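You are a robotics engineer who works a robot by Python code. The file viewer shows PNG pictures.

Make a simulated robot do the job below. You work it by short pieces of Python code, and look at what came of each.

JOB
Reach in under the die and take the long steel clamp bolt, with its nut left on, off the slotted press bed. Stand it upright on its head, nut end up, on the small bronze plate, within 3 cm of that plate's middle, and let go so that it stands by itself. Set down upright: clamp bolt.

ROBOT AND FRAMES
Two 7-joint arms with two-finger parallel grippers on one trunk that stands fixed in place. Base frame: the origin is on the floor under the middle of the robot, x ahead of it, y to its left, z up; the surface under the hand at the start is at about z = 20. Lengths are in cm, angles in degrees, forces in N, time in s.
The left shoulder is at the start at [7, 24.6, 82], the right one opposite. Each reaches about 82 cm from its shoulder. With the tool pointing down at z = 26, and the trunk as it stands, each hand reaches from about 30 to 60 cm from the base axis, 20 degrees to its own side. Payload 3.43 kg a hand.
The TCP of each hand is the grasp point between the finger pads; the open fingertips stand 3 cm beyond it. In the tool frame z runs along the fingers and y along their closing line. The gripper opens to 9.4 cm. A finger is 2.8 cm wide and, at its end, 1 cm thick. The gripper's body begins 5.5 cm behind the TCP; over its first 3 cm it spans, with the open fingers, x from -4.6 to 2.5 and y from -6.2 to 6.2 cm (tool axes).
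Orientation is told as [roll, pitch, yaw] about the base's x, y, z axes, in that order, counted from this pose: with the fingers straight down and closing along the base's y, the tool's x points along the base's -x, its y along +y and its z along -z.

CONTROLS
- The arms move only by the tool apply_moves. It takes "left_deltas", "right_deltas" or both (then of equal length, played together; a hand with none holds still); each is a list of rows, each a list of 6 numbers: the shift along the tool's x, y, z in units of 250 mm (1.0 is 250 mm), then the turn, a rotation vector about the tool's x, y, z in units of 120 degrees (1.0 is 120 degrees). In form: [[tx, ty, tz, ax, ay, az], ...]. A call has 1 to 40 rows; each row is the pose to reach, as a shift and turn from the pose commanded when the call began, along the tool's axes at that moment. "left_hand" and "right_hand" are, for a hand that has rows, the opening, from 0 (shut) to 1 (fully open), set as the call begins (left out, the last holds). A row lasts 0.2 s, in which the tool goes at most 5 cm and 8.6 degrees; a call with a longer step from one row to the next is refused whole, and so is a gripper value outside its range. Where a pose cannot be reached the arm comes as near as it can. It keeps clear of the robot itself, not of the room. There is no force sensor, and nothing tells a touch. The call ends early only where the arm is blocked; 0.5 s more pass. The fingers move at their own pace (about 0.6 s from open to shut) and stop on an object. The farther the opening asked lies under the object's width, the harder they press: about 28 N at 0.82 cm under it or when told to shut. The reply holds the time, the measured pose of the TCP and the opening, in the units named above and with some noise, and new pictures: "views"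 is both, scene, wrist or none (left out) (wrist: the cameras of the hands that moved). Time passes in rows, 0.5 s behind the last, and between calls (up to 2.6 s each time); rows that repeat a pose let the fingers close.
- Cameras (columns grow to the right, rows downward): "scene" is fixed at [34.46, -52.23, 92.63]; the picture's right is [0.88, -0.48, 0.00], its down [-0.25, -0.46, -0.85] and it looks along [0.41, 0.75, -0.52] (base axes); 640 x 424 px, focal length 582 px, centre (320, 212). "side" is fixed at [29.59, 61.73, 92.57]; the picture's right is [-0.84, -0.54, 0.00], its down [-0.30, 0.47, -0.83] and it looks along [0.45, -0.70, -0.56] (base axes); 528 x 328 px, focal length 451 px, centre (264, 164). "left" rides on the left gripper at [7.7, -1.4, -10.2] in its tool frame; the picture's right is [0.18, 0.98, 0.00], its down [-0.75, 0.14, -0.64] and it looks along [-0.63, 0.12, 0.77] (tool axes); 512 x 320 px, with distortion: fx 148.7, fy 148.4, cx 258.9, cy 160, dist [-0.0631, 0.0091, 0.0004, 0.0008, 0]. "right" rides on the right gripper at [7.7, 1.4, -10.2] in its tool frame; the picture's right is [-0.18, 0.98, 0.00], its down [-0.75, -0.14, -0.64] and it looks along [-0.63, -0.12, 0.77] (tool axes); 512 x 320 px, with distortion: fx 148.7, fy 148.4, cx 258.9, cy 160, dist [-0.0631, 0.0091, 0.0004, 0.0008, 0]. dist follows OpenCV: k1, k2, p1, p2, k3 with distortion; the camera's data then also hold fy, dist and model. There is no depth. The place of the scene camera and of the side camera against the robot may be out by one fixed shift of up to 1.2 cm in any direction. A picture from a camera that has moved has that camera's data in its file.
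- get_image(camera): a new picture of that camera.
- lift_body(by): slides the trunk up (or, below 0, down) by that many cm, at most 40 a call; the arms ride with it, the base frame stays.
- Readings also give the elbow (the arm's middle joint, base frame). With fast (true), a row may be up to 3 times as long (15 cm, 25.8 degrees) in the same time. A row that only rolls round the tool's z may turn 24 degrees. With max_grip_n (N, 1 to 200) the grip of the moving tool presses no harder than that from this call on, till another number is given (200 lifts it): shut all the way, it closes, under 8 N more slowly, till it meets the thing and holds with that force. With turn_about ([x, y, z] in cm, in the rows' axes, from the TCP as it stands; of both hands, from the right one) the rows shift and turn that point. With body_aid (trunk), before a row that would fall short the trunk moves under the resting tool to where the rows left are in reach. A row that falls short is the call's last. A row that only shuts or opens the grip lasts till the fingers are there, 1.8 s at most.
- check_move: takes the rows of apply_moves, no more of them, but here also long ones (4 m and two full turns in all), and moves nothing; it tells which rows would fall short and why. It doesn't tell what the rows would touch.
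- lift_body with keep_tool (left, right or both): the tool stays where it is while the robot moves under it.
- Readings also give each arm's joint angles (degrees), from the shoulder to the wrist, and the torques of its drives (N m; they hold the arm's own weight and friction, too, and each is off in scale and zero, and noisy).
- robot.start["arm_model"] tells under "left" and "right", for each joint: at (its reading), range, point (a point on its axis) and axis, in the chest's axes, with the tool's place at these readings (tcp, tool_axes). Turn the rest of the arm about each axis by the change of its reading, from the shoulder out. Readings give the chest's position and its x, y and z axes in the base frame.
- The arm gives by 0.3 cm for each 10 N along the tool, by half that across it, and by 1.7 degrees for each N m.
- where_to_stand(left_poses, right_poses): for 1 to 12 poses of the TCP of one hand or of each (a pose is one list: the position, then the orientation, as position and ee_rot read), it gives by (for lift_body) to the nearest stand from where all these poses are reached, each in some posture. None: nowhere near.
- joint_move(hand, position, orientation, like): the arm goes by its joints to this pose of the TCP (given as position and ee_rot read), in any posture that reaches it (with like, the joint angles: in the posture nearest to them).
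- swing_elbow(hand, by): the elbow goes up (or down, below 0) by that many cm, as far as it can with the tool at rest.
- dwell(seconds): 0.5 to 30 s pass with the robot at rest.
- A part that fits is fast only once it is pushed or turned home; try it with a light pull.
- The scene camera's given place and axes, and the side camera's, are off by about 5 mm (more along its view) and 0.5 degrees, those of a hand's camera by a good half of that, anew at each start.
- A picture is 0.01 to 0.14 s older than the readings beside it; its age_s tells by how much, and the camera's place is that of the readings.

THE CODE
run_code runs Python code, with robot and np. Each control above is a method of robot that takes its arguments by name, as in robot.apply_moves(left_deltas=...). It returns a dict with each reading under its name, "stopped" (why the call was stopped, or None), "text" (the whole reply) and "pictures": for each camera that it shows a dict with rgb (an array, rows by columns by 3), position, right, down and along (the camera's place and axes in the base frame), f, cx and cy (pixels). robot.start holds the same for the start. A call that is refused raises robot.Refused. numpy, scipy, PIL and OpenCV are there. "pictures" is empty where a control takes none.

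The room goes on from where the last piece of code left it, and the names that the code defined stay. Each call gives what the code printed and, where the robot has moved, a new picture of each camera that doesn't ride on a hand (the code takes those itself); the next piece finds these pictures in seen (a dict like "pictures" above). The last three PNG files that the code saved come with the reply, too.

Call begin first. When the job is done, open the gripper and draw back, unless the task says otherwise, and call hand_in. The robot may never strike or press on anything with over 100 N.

Request:
begin()

```text
The code runs in /workdir/runs/start0.
t: 0.0
left_position: [36.01, 22.34, 57.56]
left_ee_rot: [0.0, -0.1, 0.0]
left_opening: 9.39
left_joint angles: [155.0, -1.9, 4.0, 135.1, 5.8, -22.9, 10.2]
left_joint torques: [9.67, 1.02, 0.83, -4.37, 0.01, 0.05, 0.14]
left_elbow: [22.05, 23.47, 107.05]
right_position: [39.57, -15.04, 67.2]
right_ee_rot: [0.0, 0.1, 0.0]
right_opening: 9.41
right_joint angles: [164.8, 3.2, 18.5, 125.3, 1.1, -48.5, 38.6]
right_joint torques: [8.63, 2.59, 2.14, -3.95, -0.19, -0.05, 0.15]
right_elbow: [17.22, -25.51, 109.45]
trunk travel left (down, up): [-40.0, 44.0]
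chest position: [0.03, 0.02, 82.09]
chest axes: [[1.0, -0.0002, -0.0001], [0.0002, 1.0, 0.0], [0.0001, 0.0, 1.0]]
at 0 s; pictures: scene, side
```

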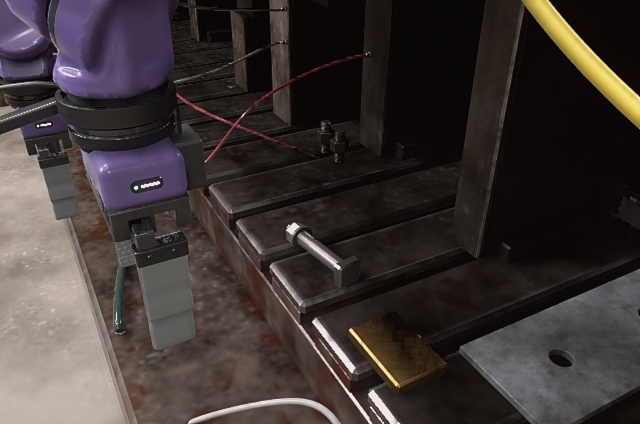

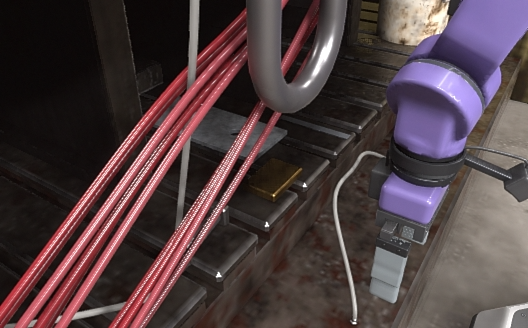

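```python
from PIL import Image
import json
print(robot.start.keys())
print(robot.start["arm_model"])
print(robot.start["text"])
def save(p,name,s=2):
    im=Image.fromarray(p['rgb']); im=im.resize((int(im.width*s),int(im.height*s)),Image.LANCZOS); im.save(name)
P={}
for c in ['left','right','scene']:
    r=robot.get_image(camera=c)
    print(r['text'])
    P[c]=r['pictures'][c]
    print({k:v for k,v in P[c].items() if k!='rgb'})
    save(P[c],c+'.png',2.5 if c!='scene' else 2)
```

```text
dict_keys(['stopped', 'text', 't', 'left_position', 'left_ee_rot', 'left_opening', 'left_joint angles', 'left_joint torques', 'left_elbow', 'right_position', 'right_ee_rot', 'right_opening', 'right_joint angles', 'right_joint torques', 'right_elbow', 'trunk travel left (down, up)', 'chest position', 'chest axes', 'pictures', 'arm_model'])
{'left': {'at': [155.01, -1.86, 4.03, 135.13, 5.76, -22.92, 10.24], 'range': [[-66.0, 170.0], [-23.0, 147.0], [-147.0, 147.0], [2.0, 144.0], [-164.0, 164.0], [-164.0, 164.0], [-172.0, 172.0]], 'point': [[6.99, 17.71, 0.01], [6.99, 24.63, 0.01], [10.66, 24.34, 7.88], [21.89, 23.48, 24.98], [28.29, 22.98, 15.92], [35.98, 22.38, -5.47], [35.98, 22.38, -10.97]], 'axis': [[0.0, -1.0, 0.0], [-0.9065, 0.0, 0.4223], [-0.4221, 0.0325, -0.906], [0.0774, 0.997, -0.0002], [-0.3381, 0.0265, 0.9407], [-0.1543, -0.8521, 0.5002], [-0.0002, 0.0001, 1.0]], 'slides': [False, False, False, False, False, False, False], 'tcp': [35.99, 22.37, -24.47], 'tool_axes': [[-1.0, 0.0003, -0.0002], [0.0003, 1.0, -0.0001], [0.0002, -0.0001, -1.0]]}, 'right': {'at': [164.78, 3.19, 18.54, 125.34, 1.07, -48.55, 38.62], 'range': [[-66.0, 170.0], [-23.0, 147.0], [-147.0, 147.0], [2.0, 144.0], [-164.0, 164.0], [-164.0, 164.0], [-172.0, 172.0]], 'point': [[6.99, -17.71, 0.01], [6.99, -24.63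, 0.01], [9.27, -25.11, 8.38], [17.31, -25.3, 27.22], [25.92, -21.77, 21.16], [39.54, -15.15, 4.18], [39.54, -15.15, -1.32]], 'axis': [[0.0, -1.0, 0.0], [0.9649, 0.0, -0.2625], [0.2621, -0.0556, 0.9634], [-0.2929, 0.9467, 0.1343], [0.5985, 0.2911, -0.7464], [0.5409, -0.6762, -0.5001], [0.0003, 0.0002, -1.0]], 'slides': [False, False, False, False, False, False, False], 'tcp': [39.54, -15.15, -14.82], 'tool_axes': [[-1.0, -0.0004, -0.0003], [-0.0004, 1.0, 0.0002], [0.0003, 0.0002, -1.0]]}}
t: 0.0
left_position: [36.01, 22.34, 57.56]
left_ee_rot: [0.0, -0.1, 0.0]
left_opening: 9.39
left_joint angles: [155.0, -1.9, 4.0, 135.1, 5.8, -22.9, 10.2]
left_joint torques: [9.67, 1.02, 0.83, -4.37, 0.01, 0.05, 0.14]
left_elbow: [22.05, 23.47, 107.05]
right_position: [39.57, -15.04, 67.2]
right_ee_rot: [0.0, 0.1, 0.0]
right_opening: 9.41
right_joint angles: [164.8, 3.2, 18.5, 125.3, 1.1, -48.5, 38.6]
right_joint torques: [8.63, 2.59, 2.14, -3.95, -0.19, -0.05, 0.15]
right_elbow: [17.22, -25.51, 109.45]
trunk travel left (down, up): [-40.0, 44.0]
chest position: [0.03, 0.02, 82.09]
chest axes: [[1.0, -0.0002, -0.0001], [0.0002, 1.0, 0.0], [0.0001, 0.0, 1.0]]
taken
{'position': array([28.28, 20.95, 67.63]), 'right': array([-0.185 ,  0.9827, -0.001 ]), 'down': array([0.7539, 0.1426, 0.6413]), 'along': array([ 0.6304,  0.1179, -0.7673]), 'f': 148.7, 'cx': 258.9, 'cy': 160.0, 'fy': 148.4, 'dist': array([-0.0631,  0.0091,  0.0004,  0.0008,  0.    ]), 'model': 'radial', 'age_s': 0.028}
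taken
{'position': array([ 31.69, -13.83,  77.38]), 'right': array([ 1.844e-01,  9.829e-01, -5.000e-04]), 'down': array([ 0.7537, -0.1411,  0.6418]), 'along': array([ 0.6308, -0.1186, -0.7668]), 'f': 148.7, 'cx': 258.9, 'cy': 160.0, 'fy': 148.4, 'dist': array([-0.0631,  0.0091,  0.0004,  0.0008,  0.    ]), 'model': 'radial', 'age_s': 0.04}
taken
{'position': array([ 34.46, -52.23,  92.63]), 'right': array([ 0.8775, -0.4795,  0.    ]), 'down': array([-0.2496, -0.4568, -0.8539]), 'along': array([ 0.4095,  0.7493, -0.5205]), 'f': 582.5, 'cx': 320.0, 'cy': 212.0, 'age_s': 0.048}
at 0 s; pictures: left.png, right.png, scene.png
```

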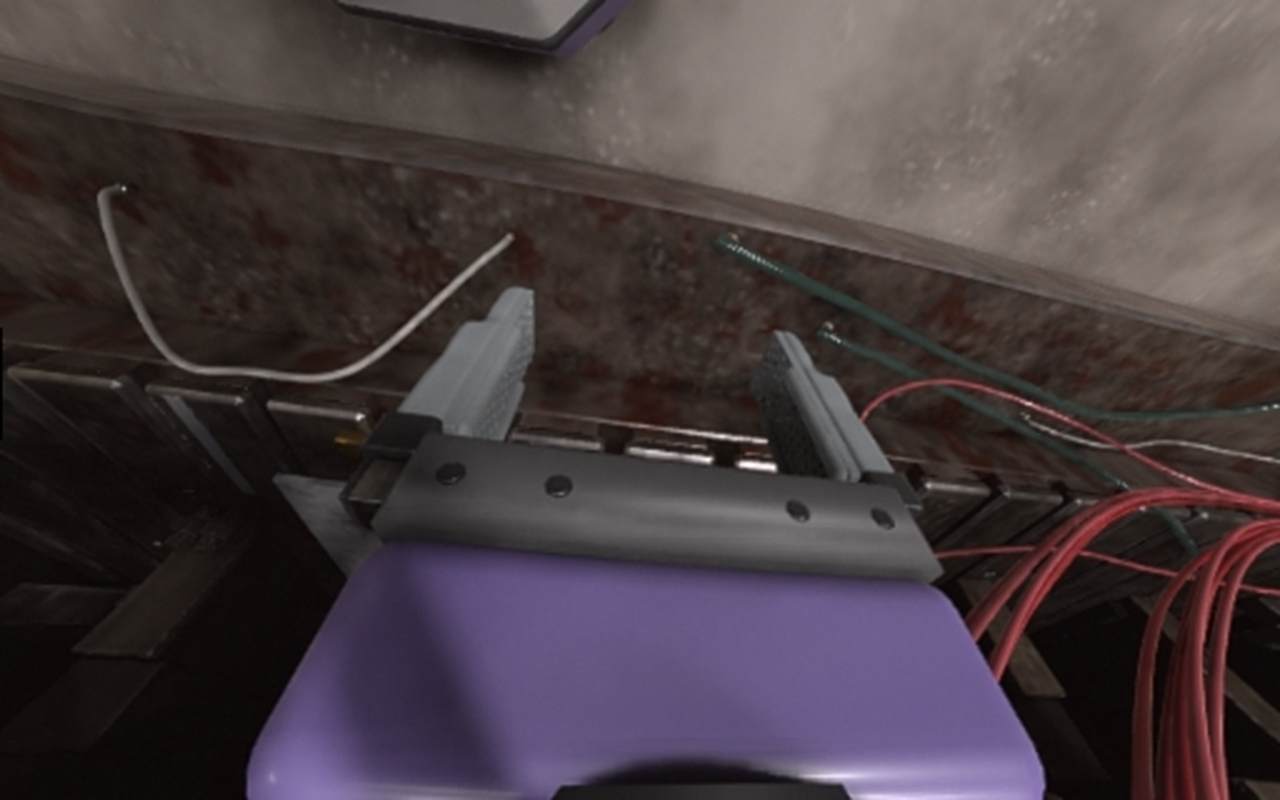

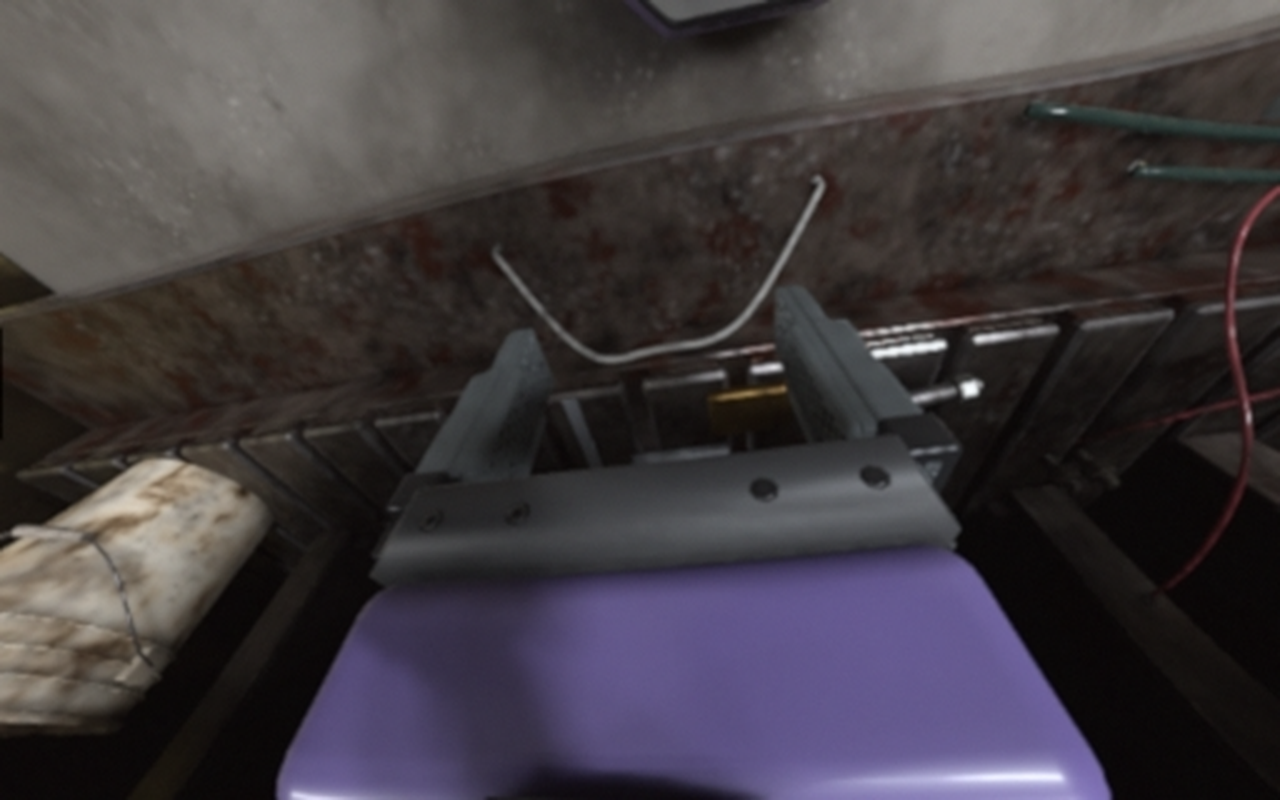

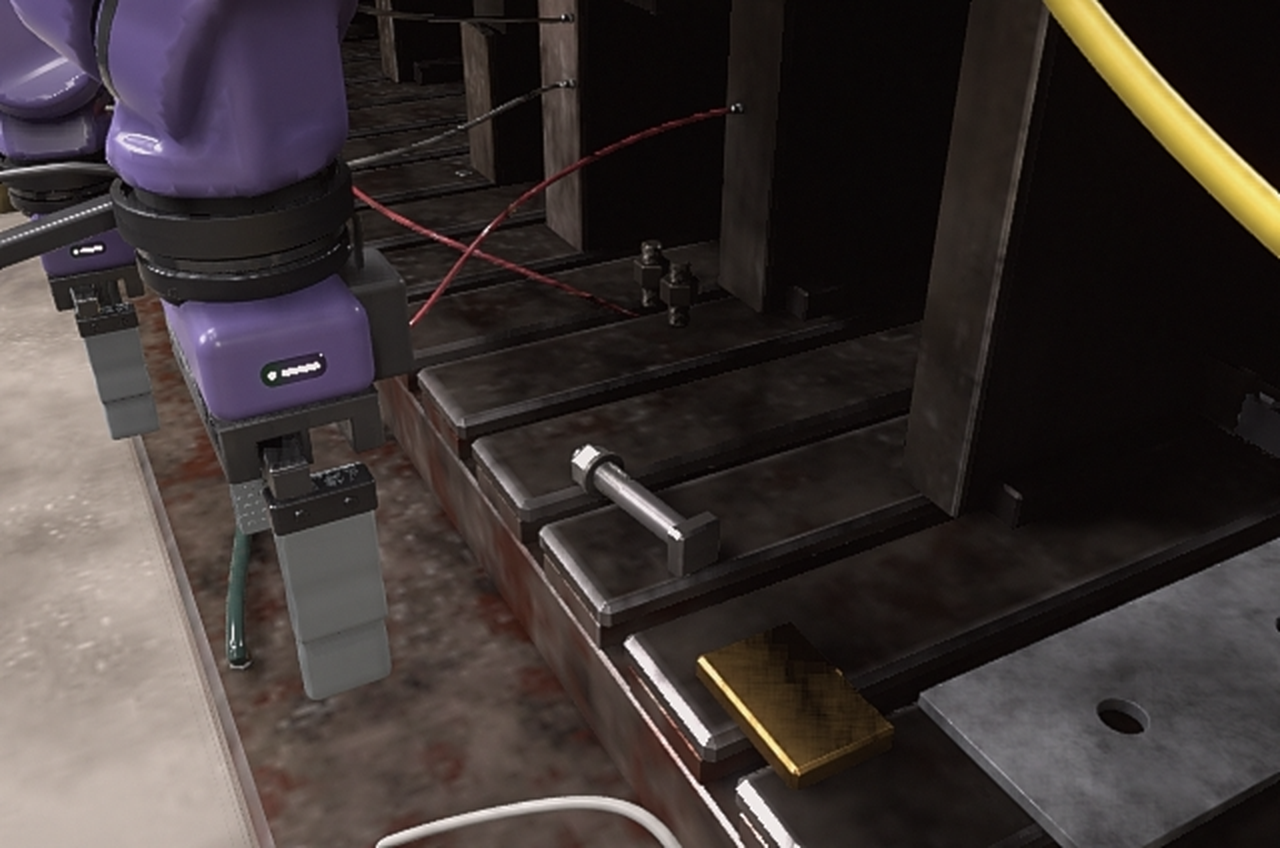

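```python
import cv2
from scipy.spatial.transform import Rotation as Rot
P['side']=robot.get_image(camera='side')['pictures']['side']
def crop(p,name,box,s=5,g=0.6,grid=True):
    a=p['rgb'].astype(float)/255
    a=(a**g*255).astype(np.uint8)
    x0,y0,x1,y1=box
    im=Image.fromarray(a).crop(box).resize((int((x1-x0)*s),int((y1-y0)*s)),Image.BICUBIC)
    if grid:
        from PIL import ImageDraw
        d=ImageDraw.Draw(im)
        st=10 if s>=5 else (20 if s>=3 else 50)
        for x in range((x0//st+1)*st,x1,st):
            X=(x-x0+0.5)*s; d.line([(X,0),(X,8)],fill=(0,255,0)); d.text((X-8,10),str(x),fill=(0,255,0))
        for y in range((y0//st+1)*st,y1,st):
            Y=(y-y0+0.5)*s; d.line([(0,Y),(8,Y)],fill=(0,255,0)); d.text((10,Y-5),str(y),fill=(0,255,0))
    im.save(name)
def ray(p,u,v):
    if 'dist' in p and p['dist'] is not None:
        K=np.array([[p['f'],0,p['cx']],[0,p['fy'],p['cy']],[0,0,1]])
        xy=cv2.undistortPointsIter(np.array([[[u,v]]],float),K,np.array(p['dist']),None,None,(cv2.TERM_CRITERIA_COUNT|cv2.TERM_CRITERIA_EPS,100,1e-9))[0,0]
    else:
        xy=[(u-p['cx'])/p['f'],(v-p['cy'])/p['f']]
    d=np.array(p['right'])*xy[0]+np.array(p['down'])*xy[1]+np.array(p['along'])
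    return np.array(p['position'],float),d/np.linalg.norm(d)
def proj(p,X):
    X=np.array(X,float)-p['position']
    c=np.array([X@p['right'],X@p['down'],X@p['along']])
    x,y=c[0]/c[2],c[1]/c[2]
    if 'dist' in p and p['dist'] is not None:
        k1,k2,p1,p2,k3=p['dist']; r2=x*x+y*y; f=1+k1*r2+k2*r2*r2+k3*r2**3
        x,y=x*f+2*p1*x*y+p2*(r2+2*x*x), y*f+p1*(r2+2*y*y)+2*p2*x*y
        return np.array([p['f']*x+p['cx'],p['fy']*y+p['cy']])
    return np.array([p['f']*x+p['cx'],p['f']*y+p['cy']])
def tri(obs):
    A=np.zeros((3,3));b=np.zeros(3);R=[]
    for p,u,v in obs:
        o,d=ray(p,u,v);M=np.eye(3)-np.outer(d,d);A+=M;b+=M@o;R.append((o,M))
    X=np.linalg.solve(A,b)
    return X.round(2),[round(float(np.linalg.norm(M@(X-o))),2) for o,M in R]
def onz(p,u,v,z):
    o,d=ray(p,u,v);return (o+d*(z-o[2])/d[2]).round(2)
crop(P['scene'],'a.png',(260,200,480,410),5)
crop(P['side'],'b.png',(180,100,360,260),6)
crop(P['side'],'c.png',(0,0,528,328),2.5,0.5)
```

```text
at 0 s; pictures: a.png, b.png, c.png
```

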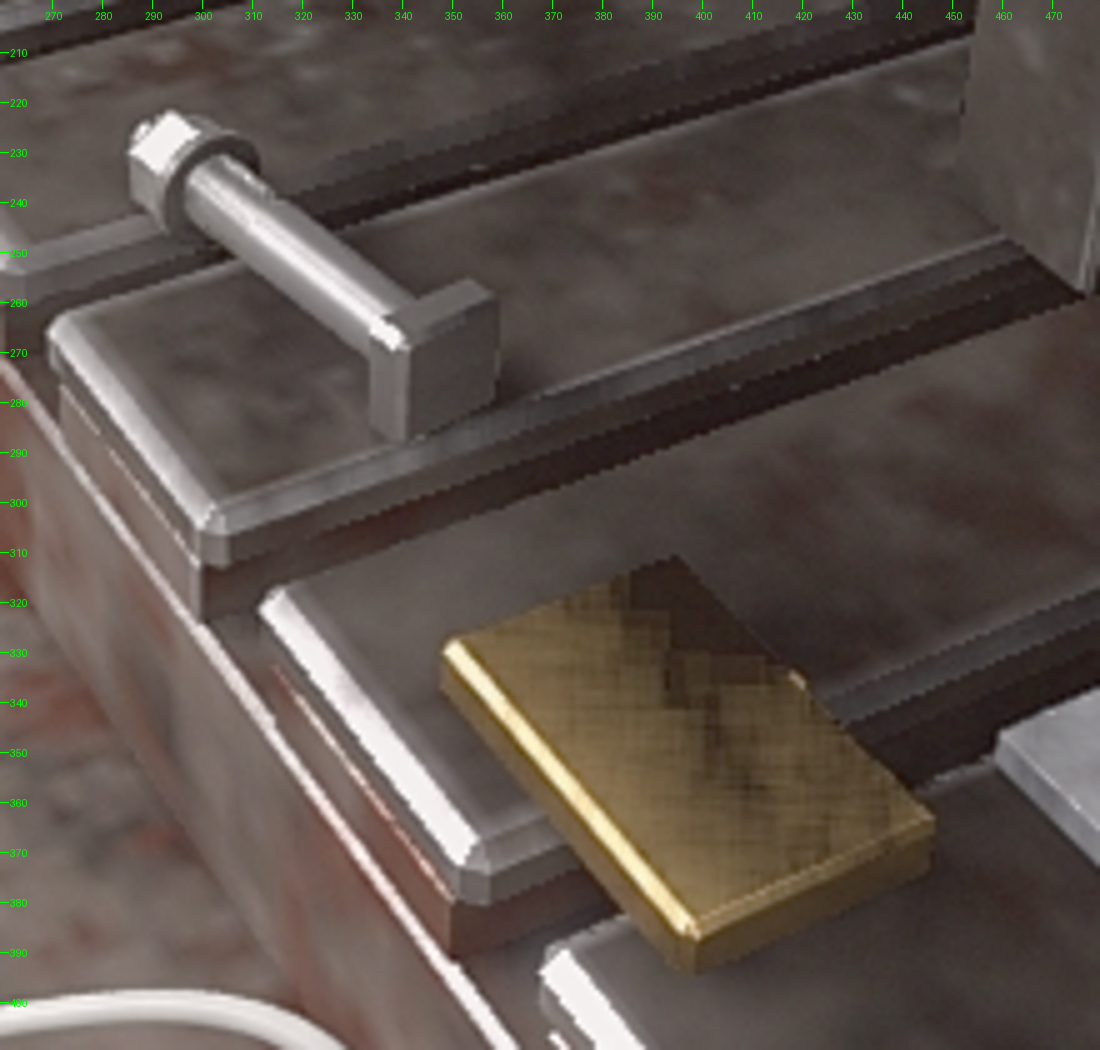

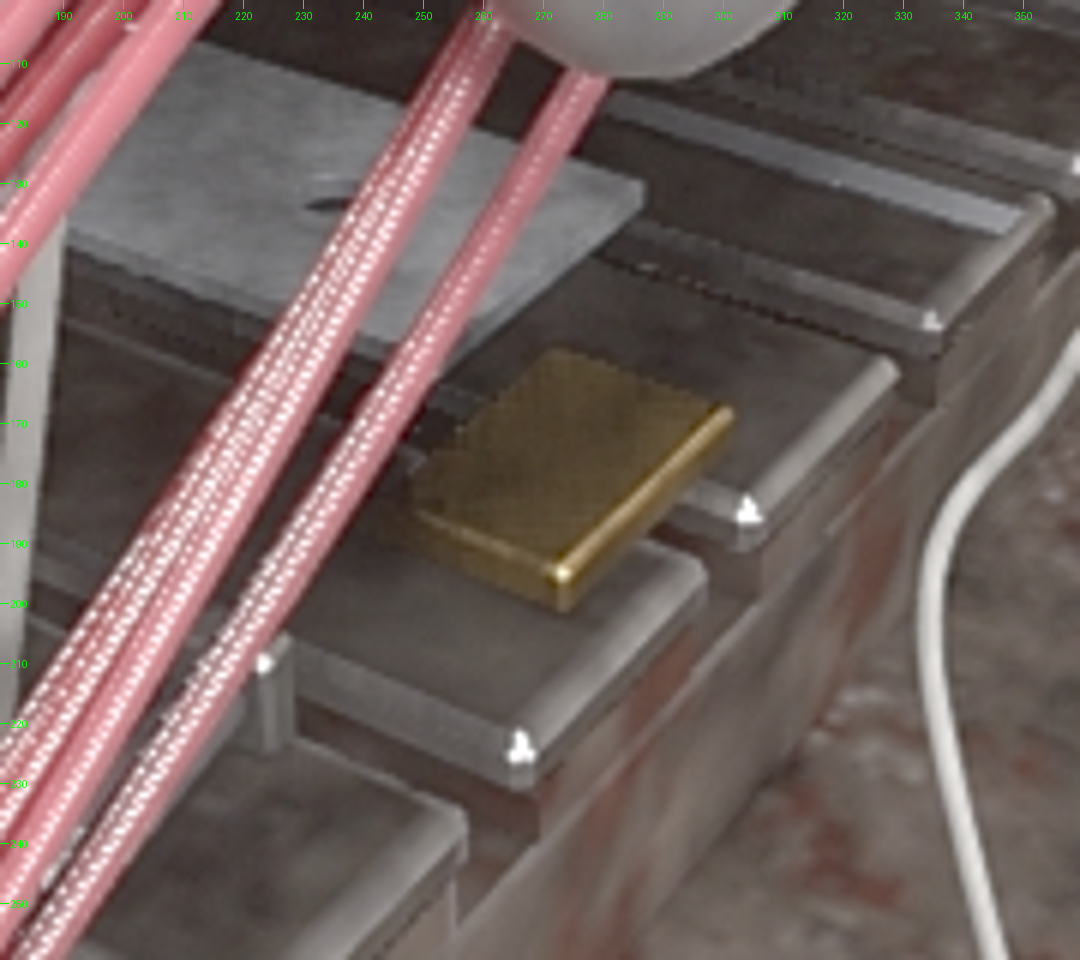

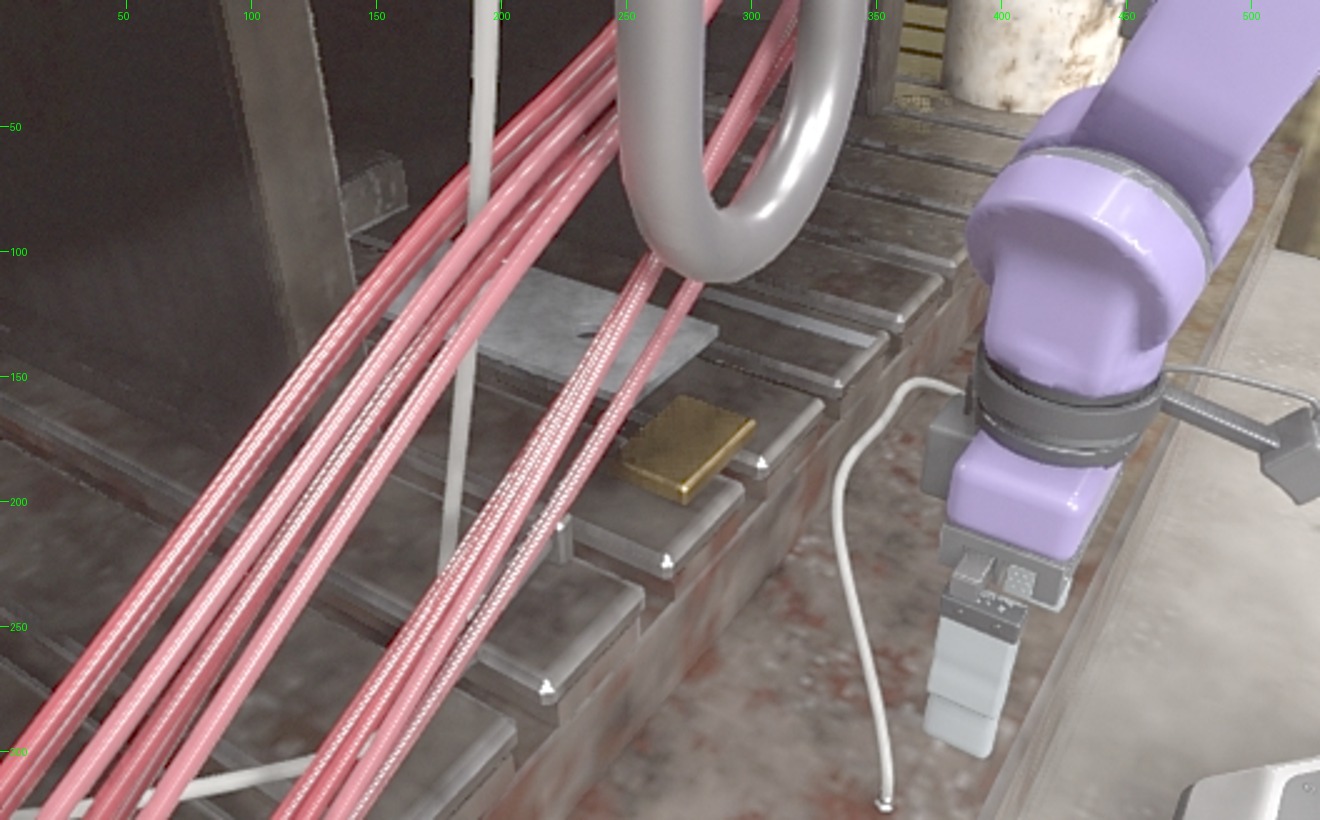

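```python
S,D=P['scene'],P['side']
print('plate near-left',tri([(S,350,329),(D,273,195)]))
print('plate near-right',tri([(S,398,385.5),(D,301,168)]))
print('plate far-right',tri([(S,446,363),(D,272,157.5)]))
print('plate far-left',tri([(S,395,310.5),(D,246,184)]))
print('bed corner',tri([(S,314,319),(D,266,223.5)]))
print('bed corner2',tri([(S,370,392),(D,304,184.5)]))
print('head top near',tri([(S,337,265),(D,223,209.5)]))
print('steel plate corner',tri([(S,459,348),(D,250,162)]))
for n,(u,v) in dict(hb=(341,287.5),hb2=(358.5,279),hb3=(334,284),post=(477,258.5),post2=(453,234)).items():
    print(n,[onz(S,u,v,z) for z in (44,45,46)])
crop(P['right'],'a.png',(250,100,450,240),6)
crop(P['scene'],'b.png',(0,0,640,424),2,0.45)
```

```text
plate near-left (array([67.41, -0.51, 36.  ]), [0.14, 0.14])
plate near-right (array([ 67.34, -12.17,  36.  ]), [0.18, 0.18])
plate far-right (array([ 74.93, -12.18,  36.14]), [0.2, 0.2])
plate far-left (array([74.57, -0.72, 36.17]), [0.55, 0.55])
bed corner (array([65.07,  5.74, 34.01]), [0.07, 0.07])
bed corner2 (array([65.  , -9.71, 33.79]), [0.04, 0.04])
head top near (array([71.67, 10.7 , 38.21]), [0.25, 0.25])
steel plate corner (array([79.4 , -9.76, 34.63]), [0.18, 0.18])
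hb [array([65.96, -0.39, 44.  ]), array([65.31, -1.46, 45.  ]), array([64.66, -2.52, 46.  ])]
hb2 [array([6.895e+01, 4.000e-02, 4.400e+01]), array([68.24, -1.03, 45.  ]), array([67.53, -2.11, 46.  ])]
hb3 [array([65.51,  0.69, 44.  ]), array([64.87, -0.4 , 45.  ]), array([64.23, -1.48, 46.  ])]
post [array([86.18, -4.02, 44.  ]), array([85.12, -5.01, 45.  ]), array([84.05, -6.  , 46.  ])]
post2 [array([87.28,  2.54, 44.  ]), array([86.2 ,  1.42, 45.  ]), array([85.11,  0.29, 46.  ])]
at 0 s; pictures: a.png, b.png
```

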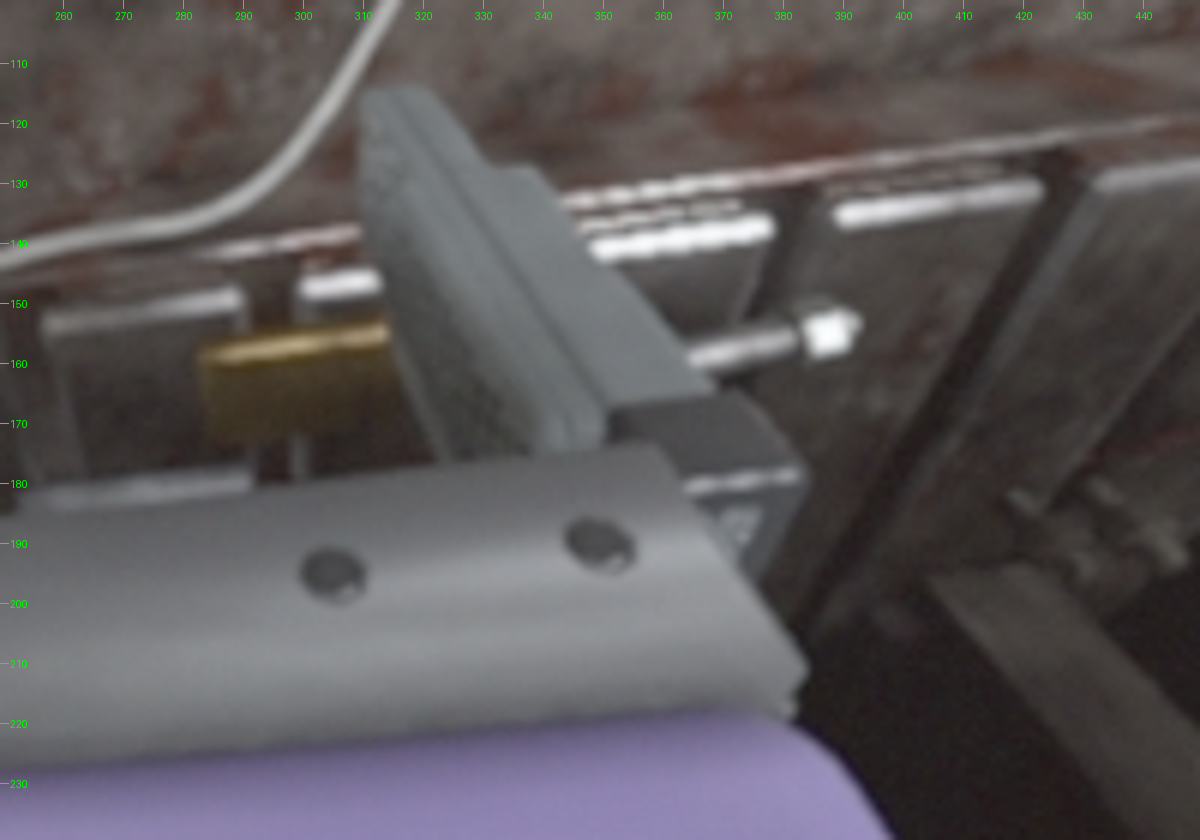

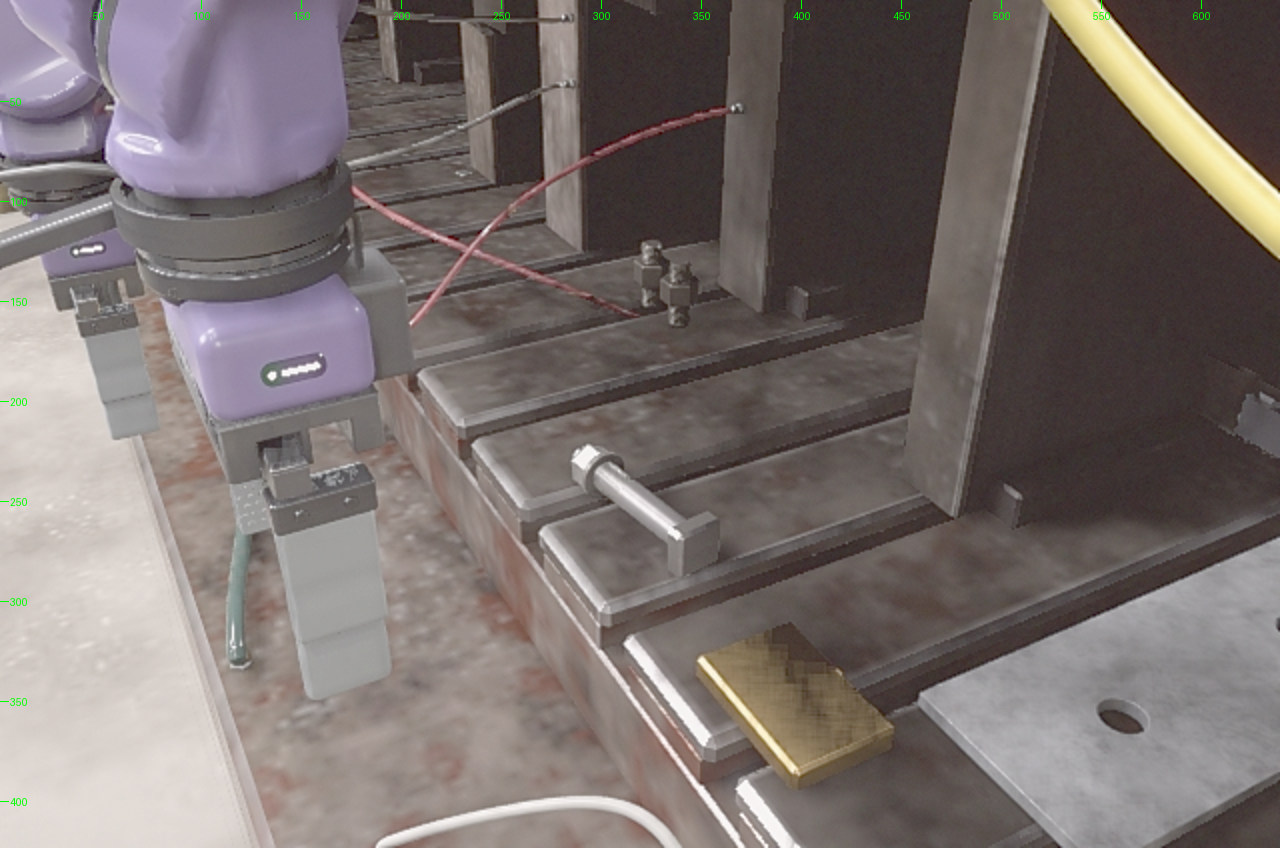

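```python
crop(P['left'],'a.png',(0,0,512,320),2.5,0.4)
crop(P['right'],'b.png',(0,0,512,320),2.5,0.4)
for n,(u,v) in dict(hb=(341,287.5),hb2=(358.5,279),hb3=(334,284),post=(477,258.5),post2=(453,234)).items():
    print(n,[onz(S,u,v,z) for z in (34.4,)])
print(tri([(S,293,229),(P['right'],387.5,155)]))
R0=np.diag([-1.,1,-1])
def RofE(e): return Rot.from_euler('xyz',e,degrees=True).as_matrix()@R0
def EofR(R): return Rot.from_matrix(R@R0.T).as_euler('xyz',degrees=True)
state={k:v for k,v in robot.start.items()}
cmd={h:(np.array(state[h+'_position'],float),RofE(state[h+'_ee_rot'])) for h in ('left','right')}
def rows_to(h,way,step=3.0,ang=6.0,start=None):
    p0,Rr=start if start is not None else cmd[h]
    rows=[];pa,Ra=p0,Rr
    for pb,Rb in way:
        pb=np.array(pb,float)
        rv=Rot.from_matrix(Rb@Ra.T).as_rotvec()
        n=max(1,int(np.ceil(max(np.linalg.norm(pb-pa)/step,np.degrees(np.linalg.norm(rv))/ang))))
        for i in range(1,n+1):
            p=pa+(pb-pa)*i/n; R=Rot.from_rotvec(rv*i/n).as_matrix()@Ra
            rows.append(list(Rr.T@(p-p0)/25)+list(np.degrees(Rot.from_matrix(Rr.T@R).as_rotvec())/120))
        pa,Ra=pb,Rb
    return [[float(x) for x in r] for r in rows]
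def check(h,way,**k):
    r=robot.check_move(**{h+'_deltas':rows_to(h,way,**k)}); print(r['text']); return r
check('right',[([42,-15,67],RofE([0,-60,0]))])
check('right',[([44,-15,70],RofE([0,-85,0]))]);
```

```text
hb [array([72.17,  9.84, 34.4 ])]
hb2 [array([75.76, 10.36, 34.4 ])]
hb3 [array([71.64, 11.14, 34.4 ])]
post [array([96.39,  5.5 , 34.4 ])]
post2 [array([97.71, 13.35, 34.4 ])]
(array([72.24, 26.95, 35.73]), [0.06, 0.06])
right hand would fall short: row 7, 8, 9, 10, 11 (row 7: joint 1, 4 at its end (1 is at the shoulder); short by 0.1 cm and 5.0 degrees; the last pose is in reach with the trunk moved by 10.0 cm; with body_aid the robot looks for a place from which the rows are in reach)
right hand would fall short: row 7, 8, 9, 10, 11, 12, 13, 14, 15 (row 7: joint 1, 4 at its end (1 is at the shoulder); short by 0.2 cm and 4.0 degrees; the last pose is in reach with the trunk moved by 5.0 cm; with body_aid the robot looks for a place from which the rows are in reach)
at 0 s; pictures: scene, side, a.png, b.png
```

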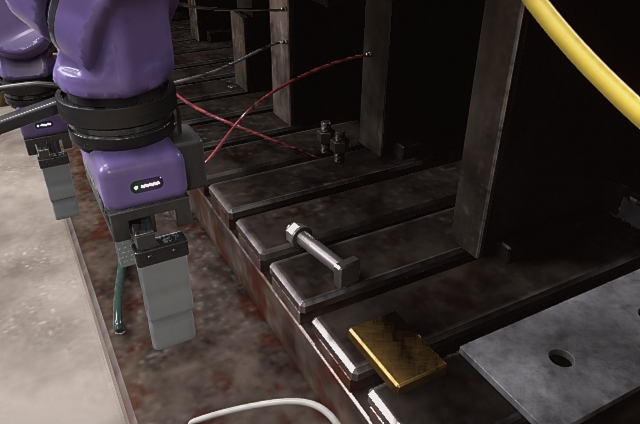

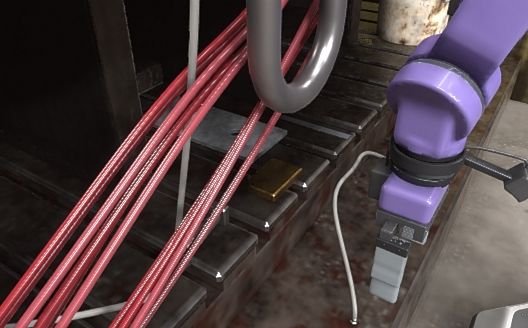

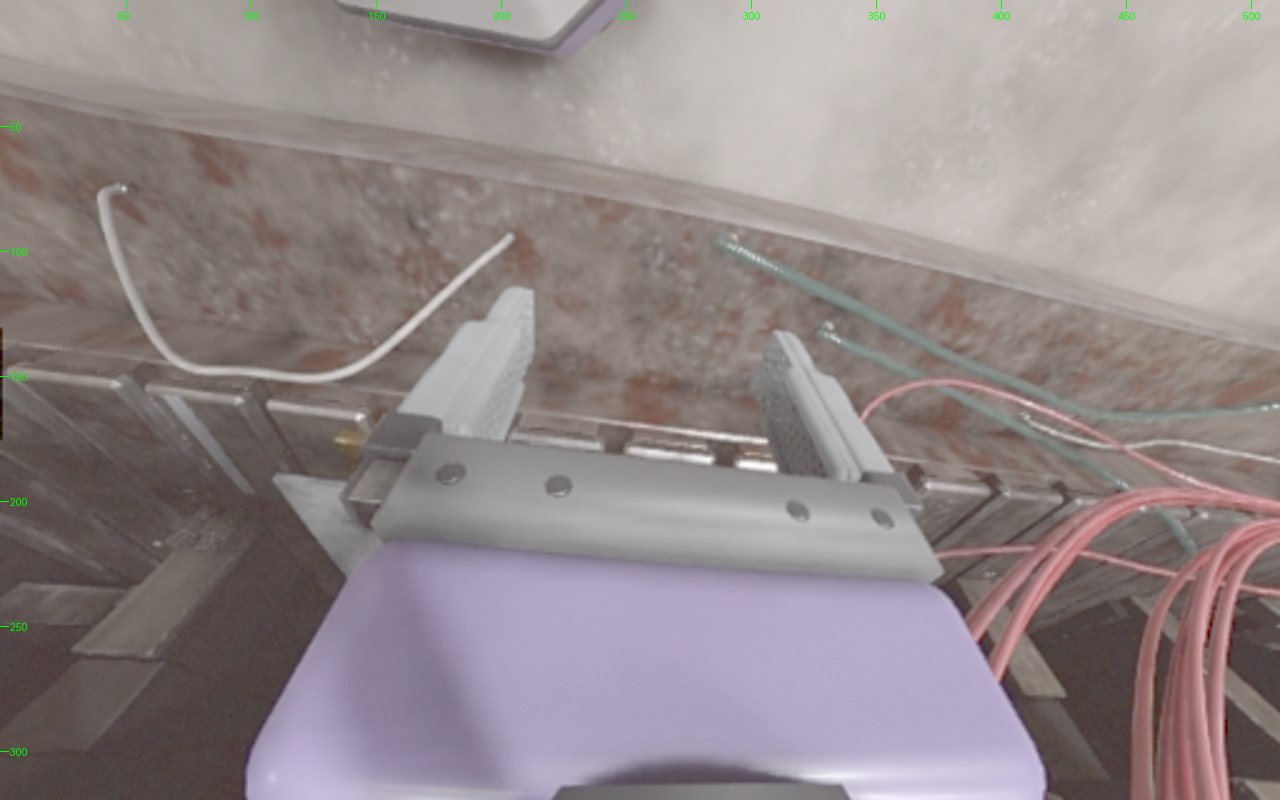

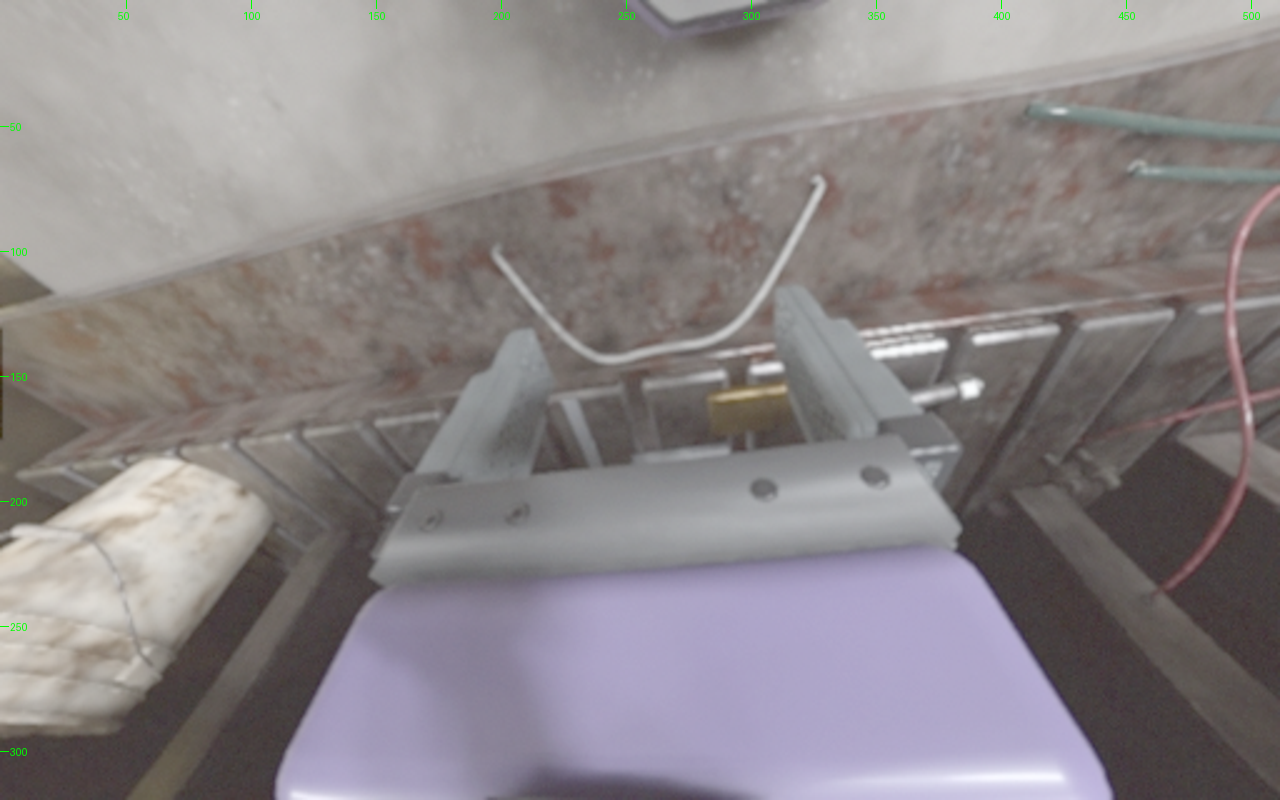

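```python
def upd(r):
    for k,v in r.items():
        if k not in('pictures',): state[k]=v
def show(r,h):
    print('t',r.get('t'),'stopped',r['stopped'],h,r.get(h+'_position'),r.get(h+'_ee_rot'),'open',r.get(h+'_opening'),'q',r.get(h+'_joint angles'),'elbow',r.get(h+'_elbow'),'chest',r.get('chest position'),'tau',r.get(h+'_joint torques'))
def go(h,way,step=3.0,ang=6.0,hand=None,views='none',**k):
    rows=rows_to(h,way,step,ang)
    a={h+'_deltas':rows,'views':views}
    if hand is not None: a[h+'_hand']=hand
    r=robot.apply_moves(**a,**k); upd(r); show(r,h)
    pe,Re=np.array(way[-1][0],float),way[-1][1]
    pm,Rm=np.array(r[h+'_position']),RofE(r[h+'_ee_rot'])
    e=np.linalg.norm(pm-pe); ea=np.degrees(Rot.from_matrix(Rm@Re.T).magnitude())
    if r['stopped'] or e>1 or ea>3:
        print('OFF',e,ea,r['text']); cmd[h]=(pm,Rm)
    else: cmd[h]=(pe,Re)
    return r
def pic(c): return robot.get_image(camera=c)['pictures'][c]
w=[([49,-15,67],RofE([0,-50,0]))]
r=check('right',w)
if 'short' not in r['text']:
    go('right',w)
    R1=pic('right'); crop(R1,'a.png',(0,0,512,320),2.5,0.5)
```

```text
every row is in reach
t 2.9 stopped None right [48.96, -15.1, 66.97] [0.0, -49.7, -0.1] open 9.41 q [154.8, 12.6, 23.5, 136.0, -123.8, -44.9, 148.4] elbow [21.47, -30.03, 106.56] chest [0.02, 0.02, 82.1] tau [8.84, 1.85, 4.36, -2.77, -0.63, -0.53, 0.19]
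at 3 s; pictures: scene, side, a.png
```

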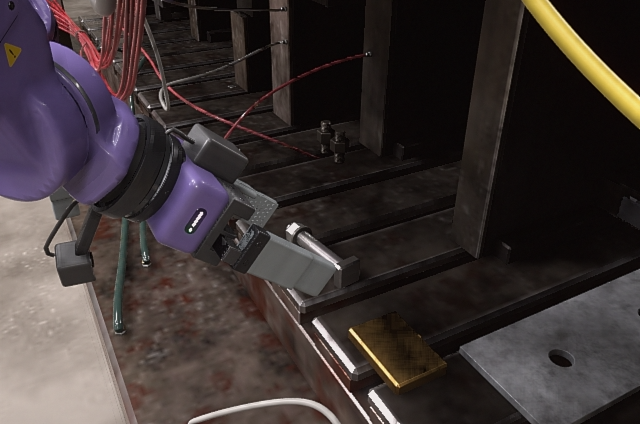

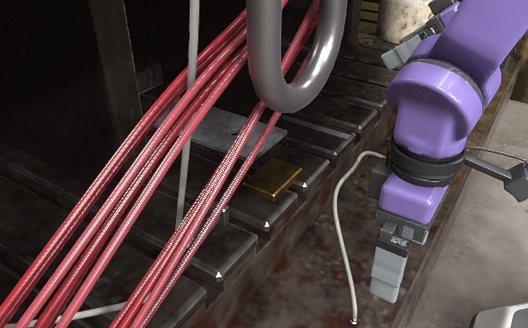

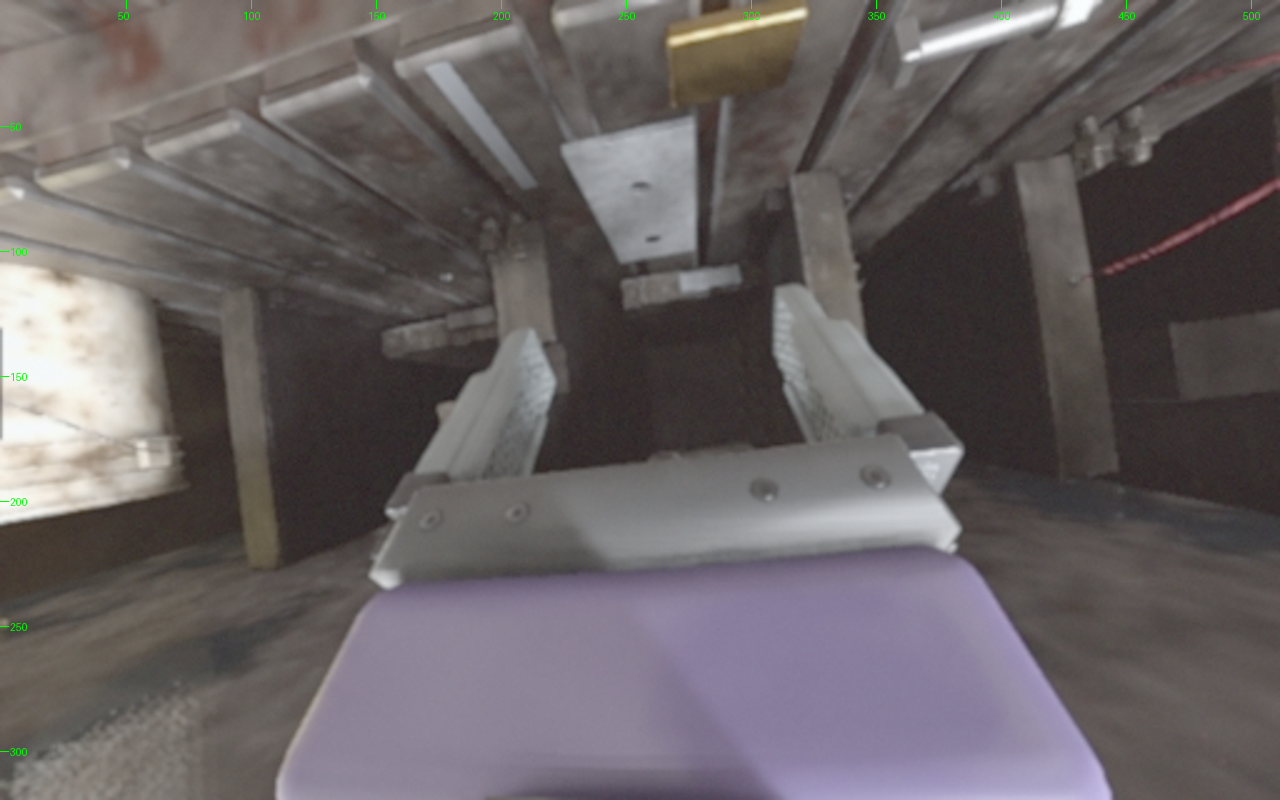

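```python
def onx(p,u,v,x):
    o,d=ray(p,u,v);return (o+d*(x-o[0])/d[0]).round(2)
print(R1['position'])
print('post base',onz(R1,406,65,34.4),onz(R1,428,62,34.4),onz(R1,89,117,34.4),onz(R1,103,115,34.4),onz(R1,317,70,34.4),onz(R1,334,68,34.4))
for x in (96,100,105):
  print('post top',onx(R1,424,191,x),onx(R1,446,188,x),onx(R1,100,227,x),onx(R1,112,226,x))
print(tri([(S,350,329),(D,273,195)]),tri([(S,350,329),(R1,321,4)]),tri([(S,398,385.5),(R1,267,17)]),tri([(S,446,363),(R1,268.5,42)]))
print(tri([(S,368.5,54),(R1,430,111)]))
for w in ([([52,-15,72],RofE([0,-80,0]))],[([52,-15,68],RofE([0,-75,0]))],[([54,-15,70],RofE([0,-85,0]))]):
    check('right',w)
```

```text
[ 36.15 -13.73  67.84]
post base [104.4   48.92  34.4 ] [104.81  58.88  34.4 ] [  92.32 -100.13   34.4 ] [ 93.82 -93.35  34.4 ] [96.55  7.44 34.4 ] [97.27 14.46 34.4 ]
post top [96.   40.17 87.69] [96.   48.45 87.66] [  96.   -107.18   89.4 ] [ 96.   -99.15  89.26]
post top [100.    43.77  89.01] [100.    52.6   88.99] [ 100.   -113.43   90.84] [ 100.   -104.86   90.7 ]
post top [105.    48.27  90.67] [105.    57.8   90.65] [ 105.   -121.23   92.64] [ 105.   -112.     92.49]
(array([67.41, -0.51, 36.  ]), [0.14, 0.14]) (array([68.65,  1.2 , 34.38]), [0.15, 0.15]) (array([ 68.36, -11.18,  34.92]), [0.18, 0.18]) (array([ 76.05, -11.22,  34.99]), [0.05, 0.05])
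(array([105.3 ,  55.72,  55.75]), [0.58, 0.58])
every row is in reach
every row is in reach
every row is in reach
at 3 s; pictures: scene, side
```

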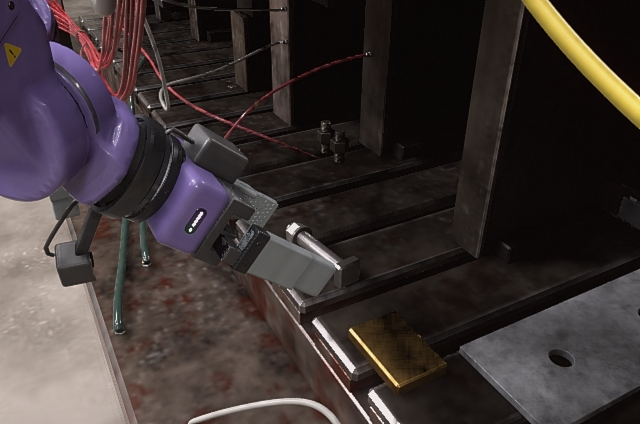

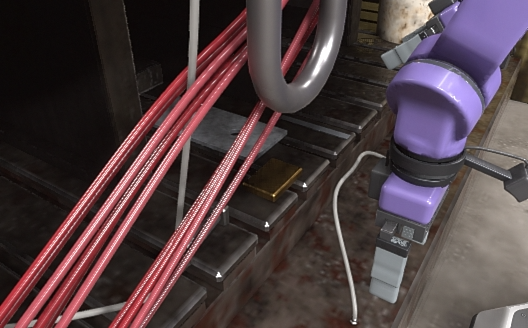

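```python
go('right',[([52,-15,68],RofE([0,-75,0]))])
R2=pic('right'); crop(R2,'a.png',(0,0,512,320),2.5,0.5)
go('right',[([54,-15,70],RofE([0,-95,0]))])
R3=pic('right'); crop(R3,'b.png',(0,0,512,320),2.5,0.5)
```

```text
t 4.6 stopped None right [51.92, -15.03, 68.18] [-0.3, -74.9, 0.4] open 9.41 q [131.6, 29.4, 31.9, 134.8, -141.2, -88.8, 161.8] elbow [27.92, -37.51, 97.32] chest [0.03, 0.01, 82.06] tau [10.49, 0.42, 7.11, -1.29, -1.07, -0.71, 0.22]
t 5.9 stopped None right [53.94, -15.1, 69.94] [-179.9, -84.9, 179.9] open 9.41 q [119.0, 31.4, 34.4, 128.8, -153.3, -111.2, 171.5] elbow [30.48, -38.34, 92.26] chest [0.03, 0.02, 82.08] tau [11.41, -0.51, 8.3, -0.85, -1.13, -0.8, 0.2]
at 6 s; pictures: scene, side, a.png, b.png
```

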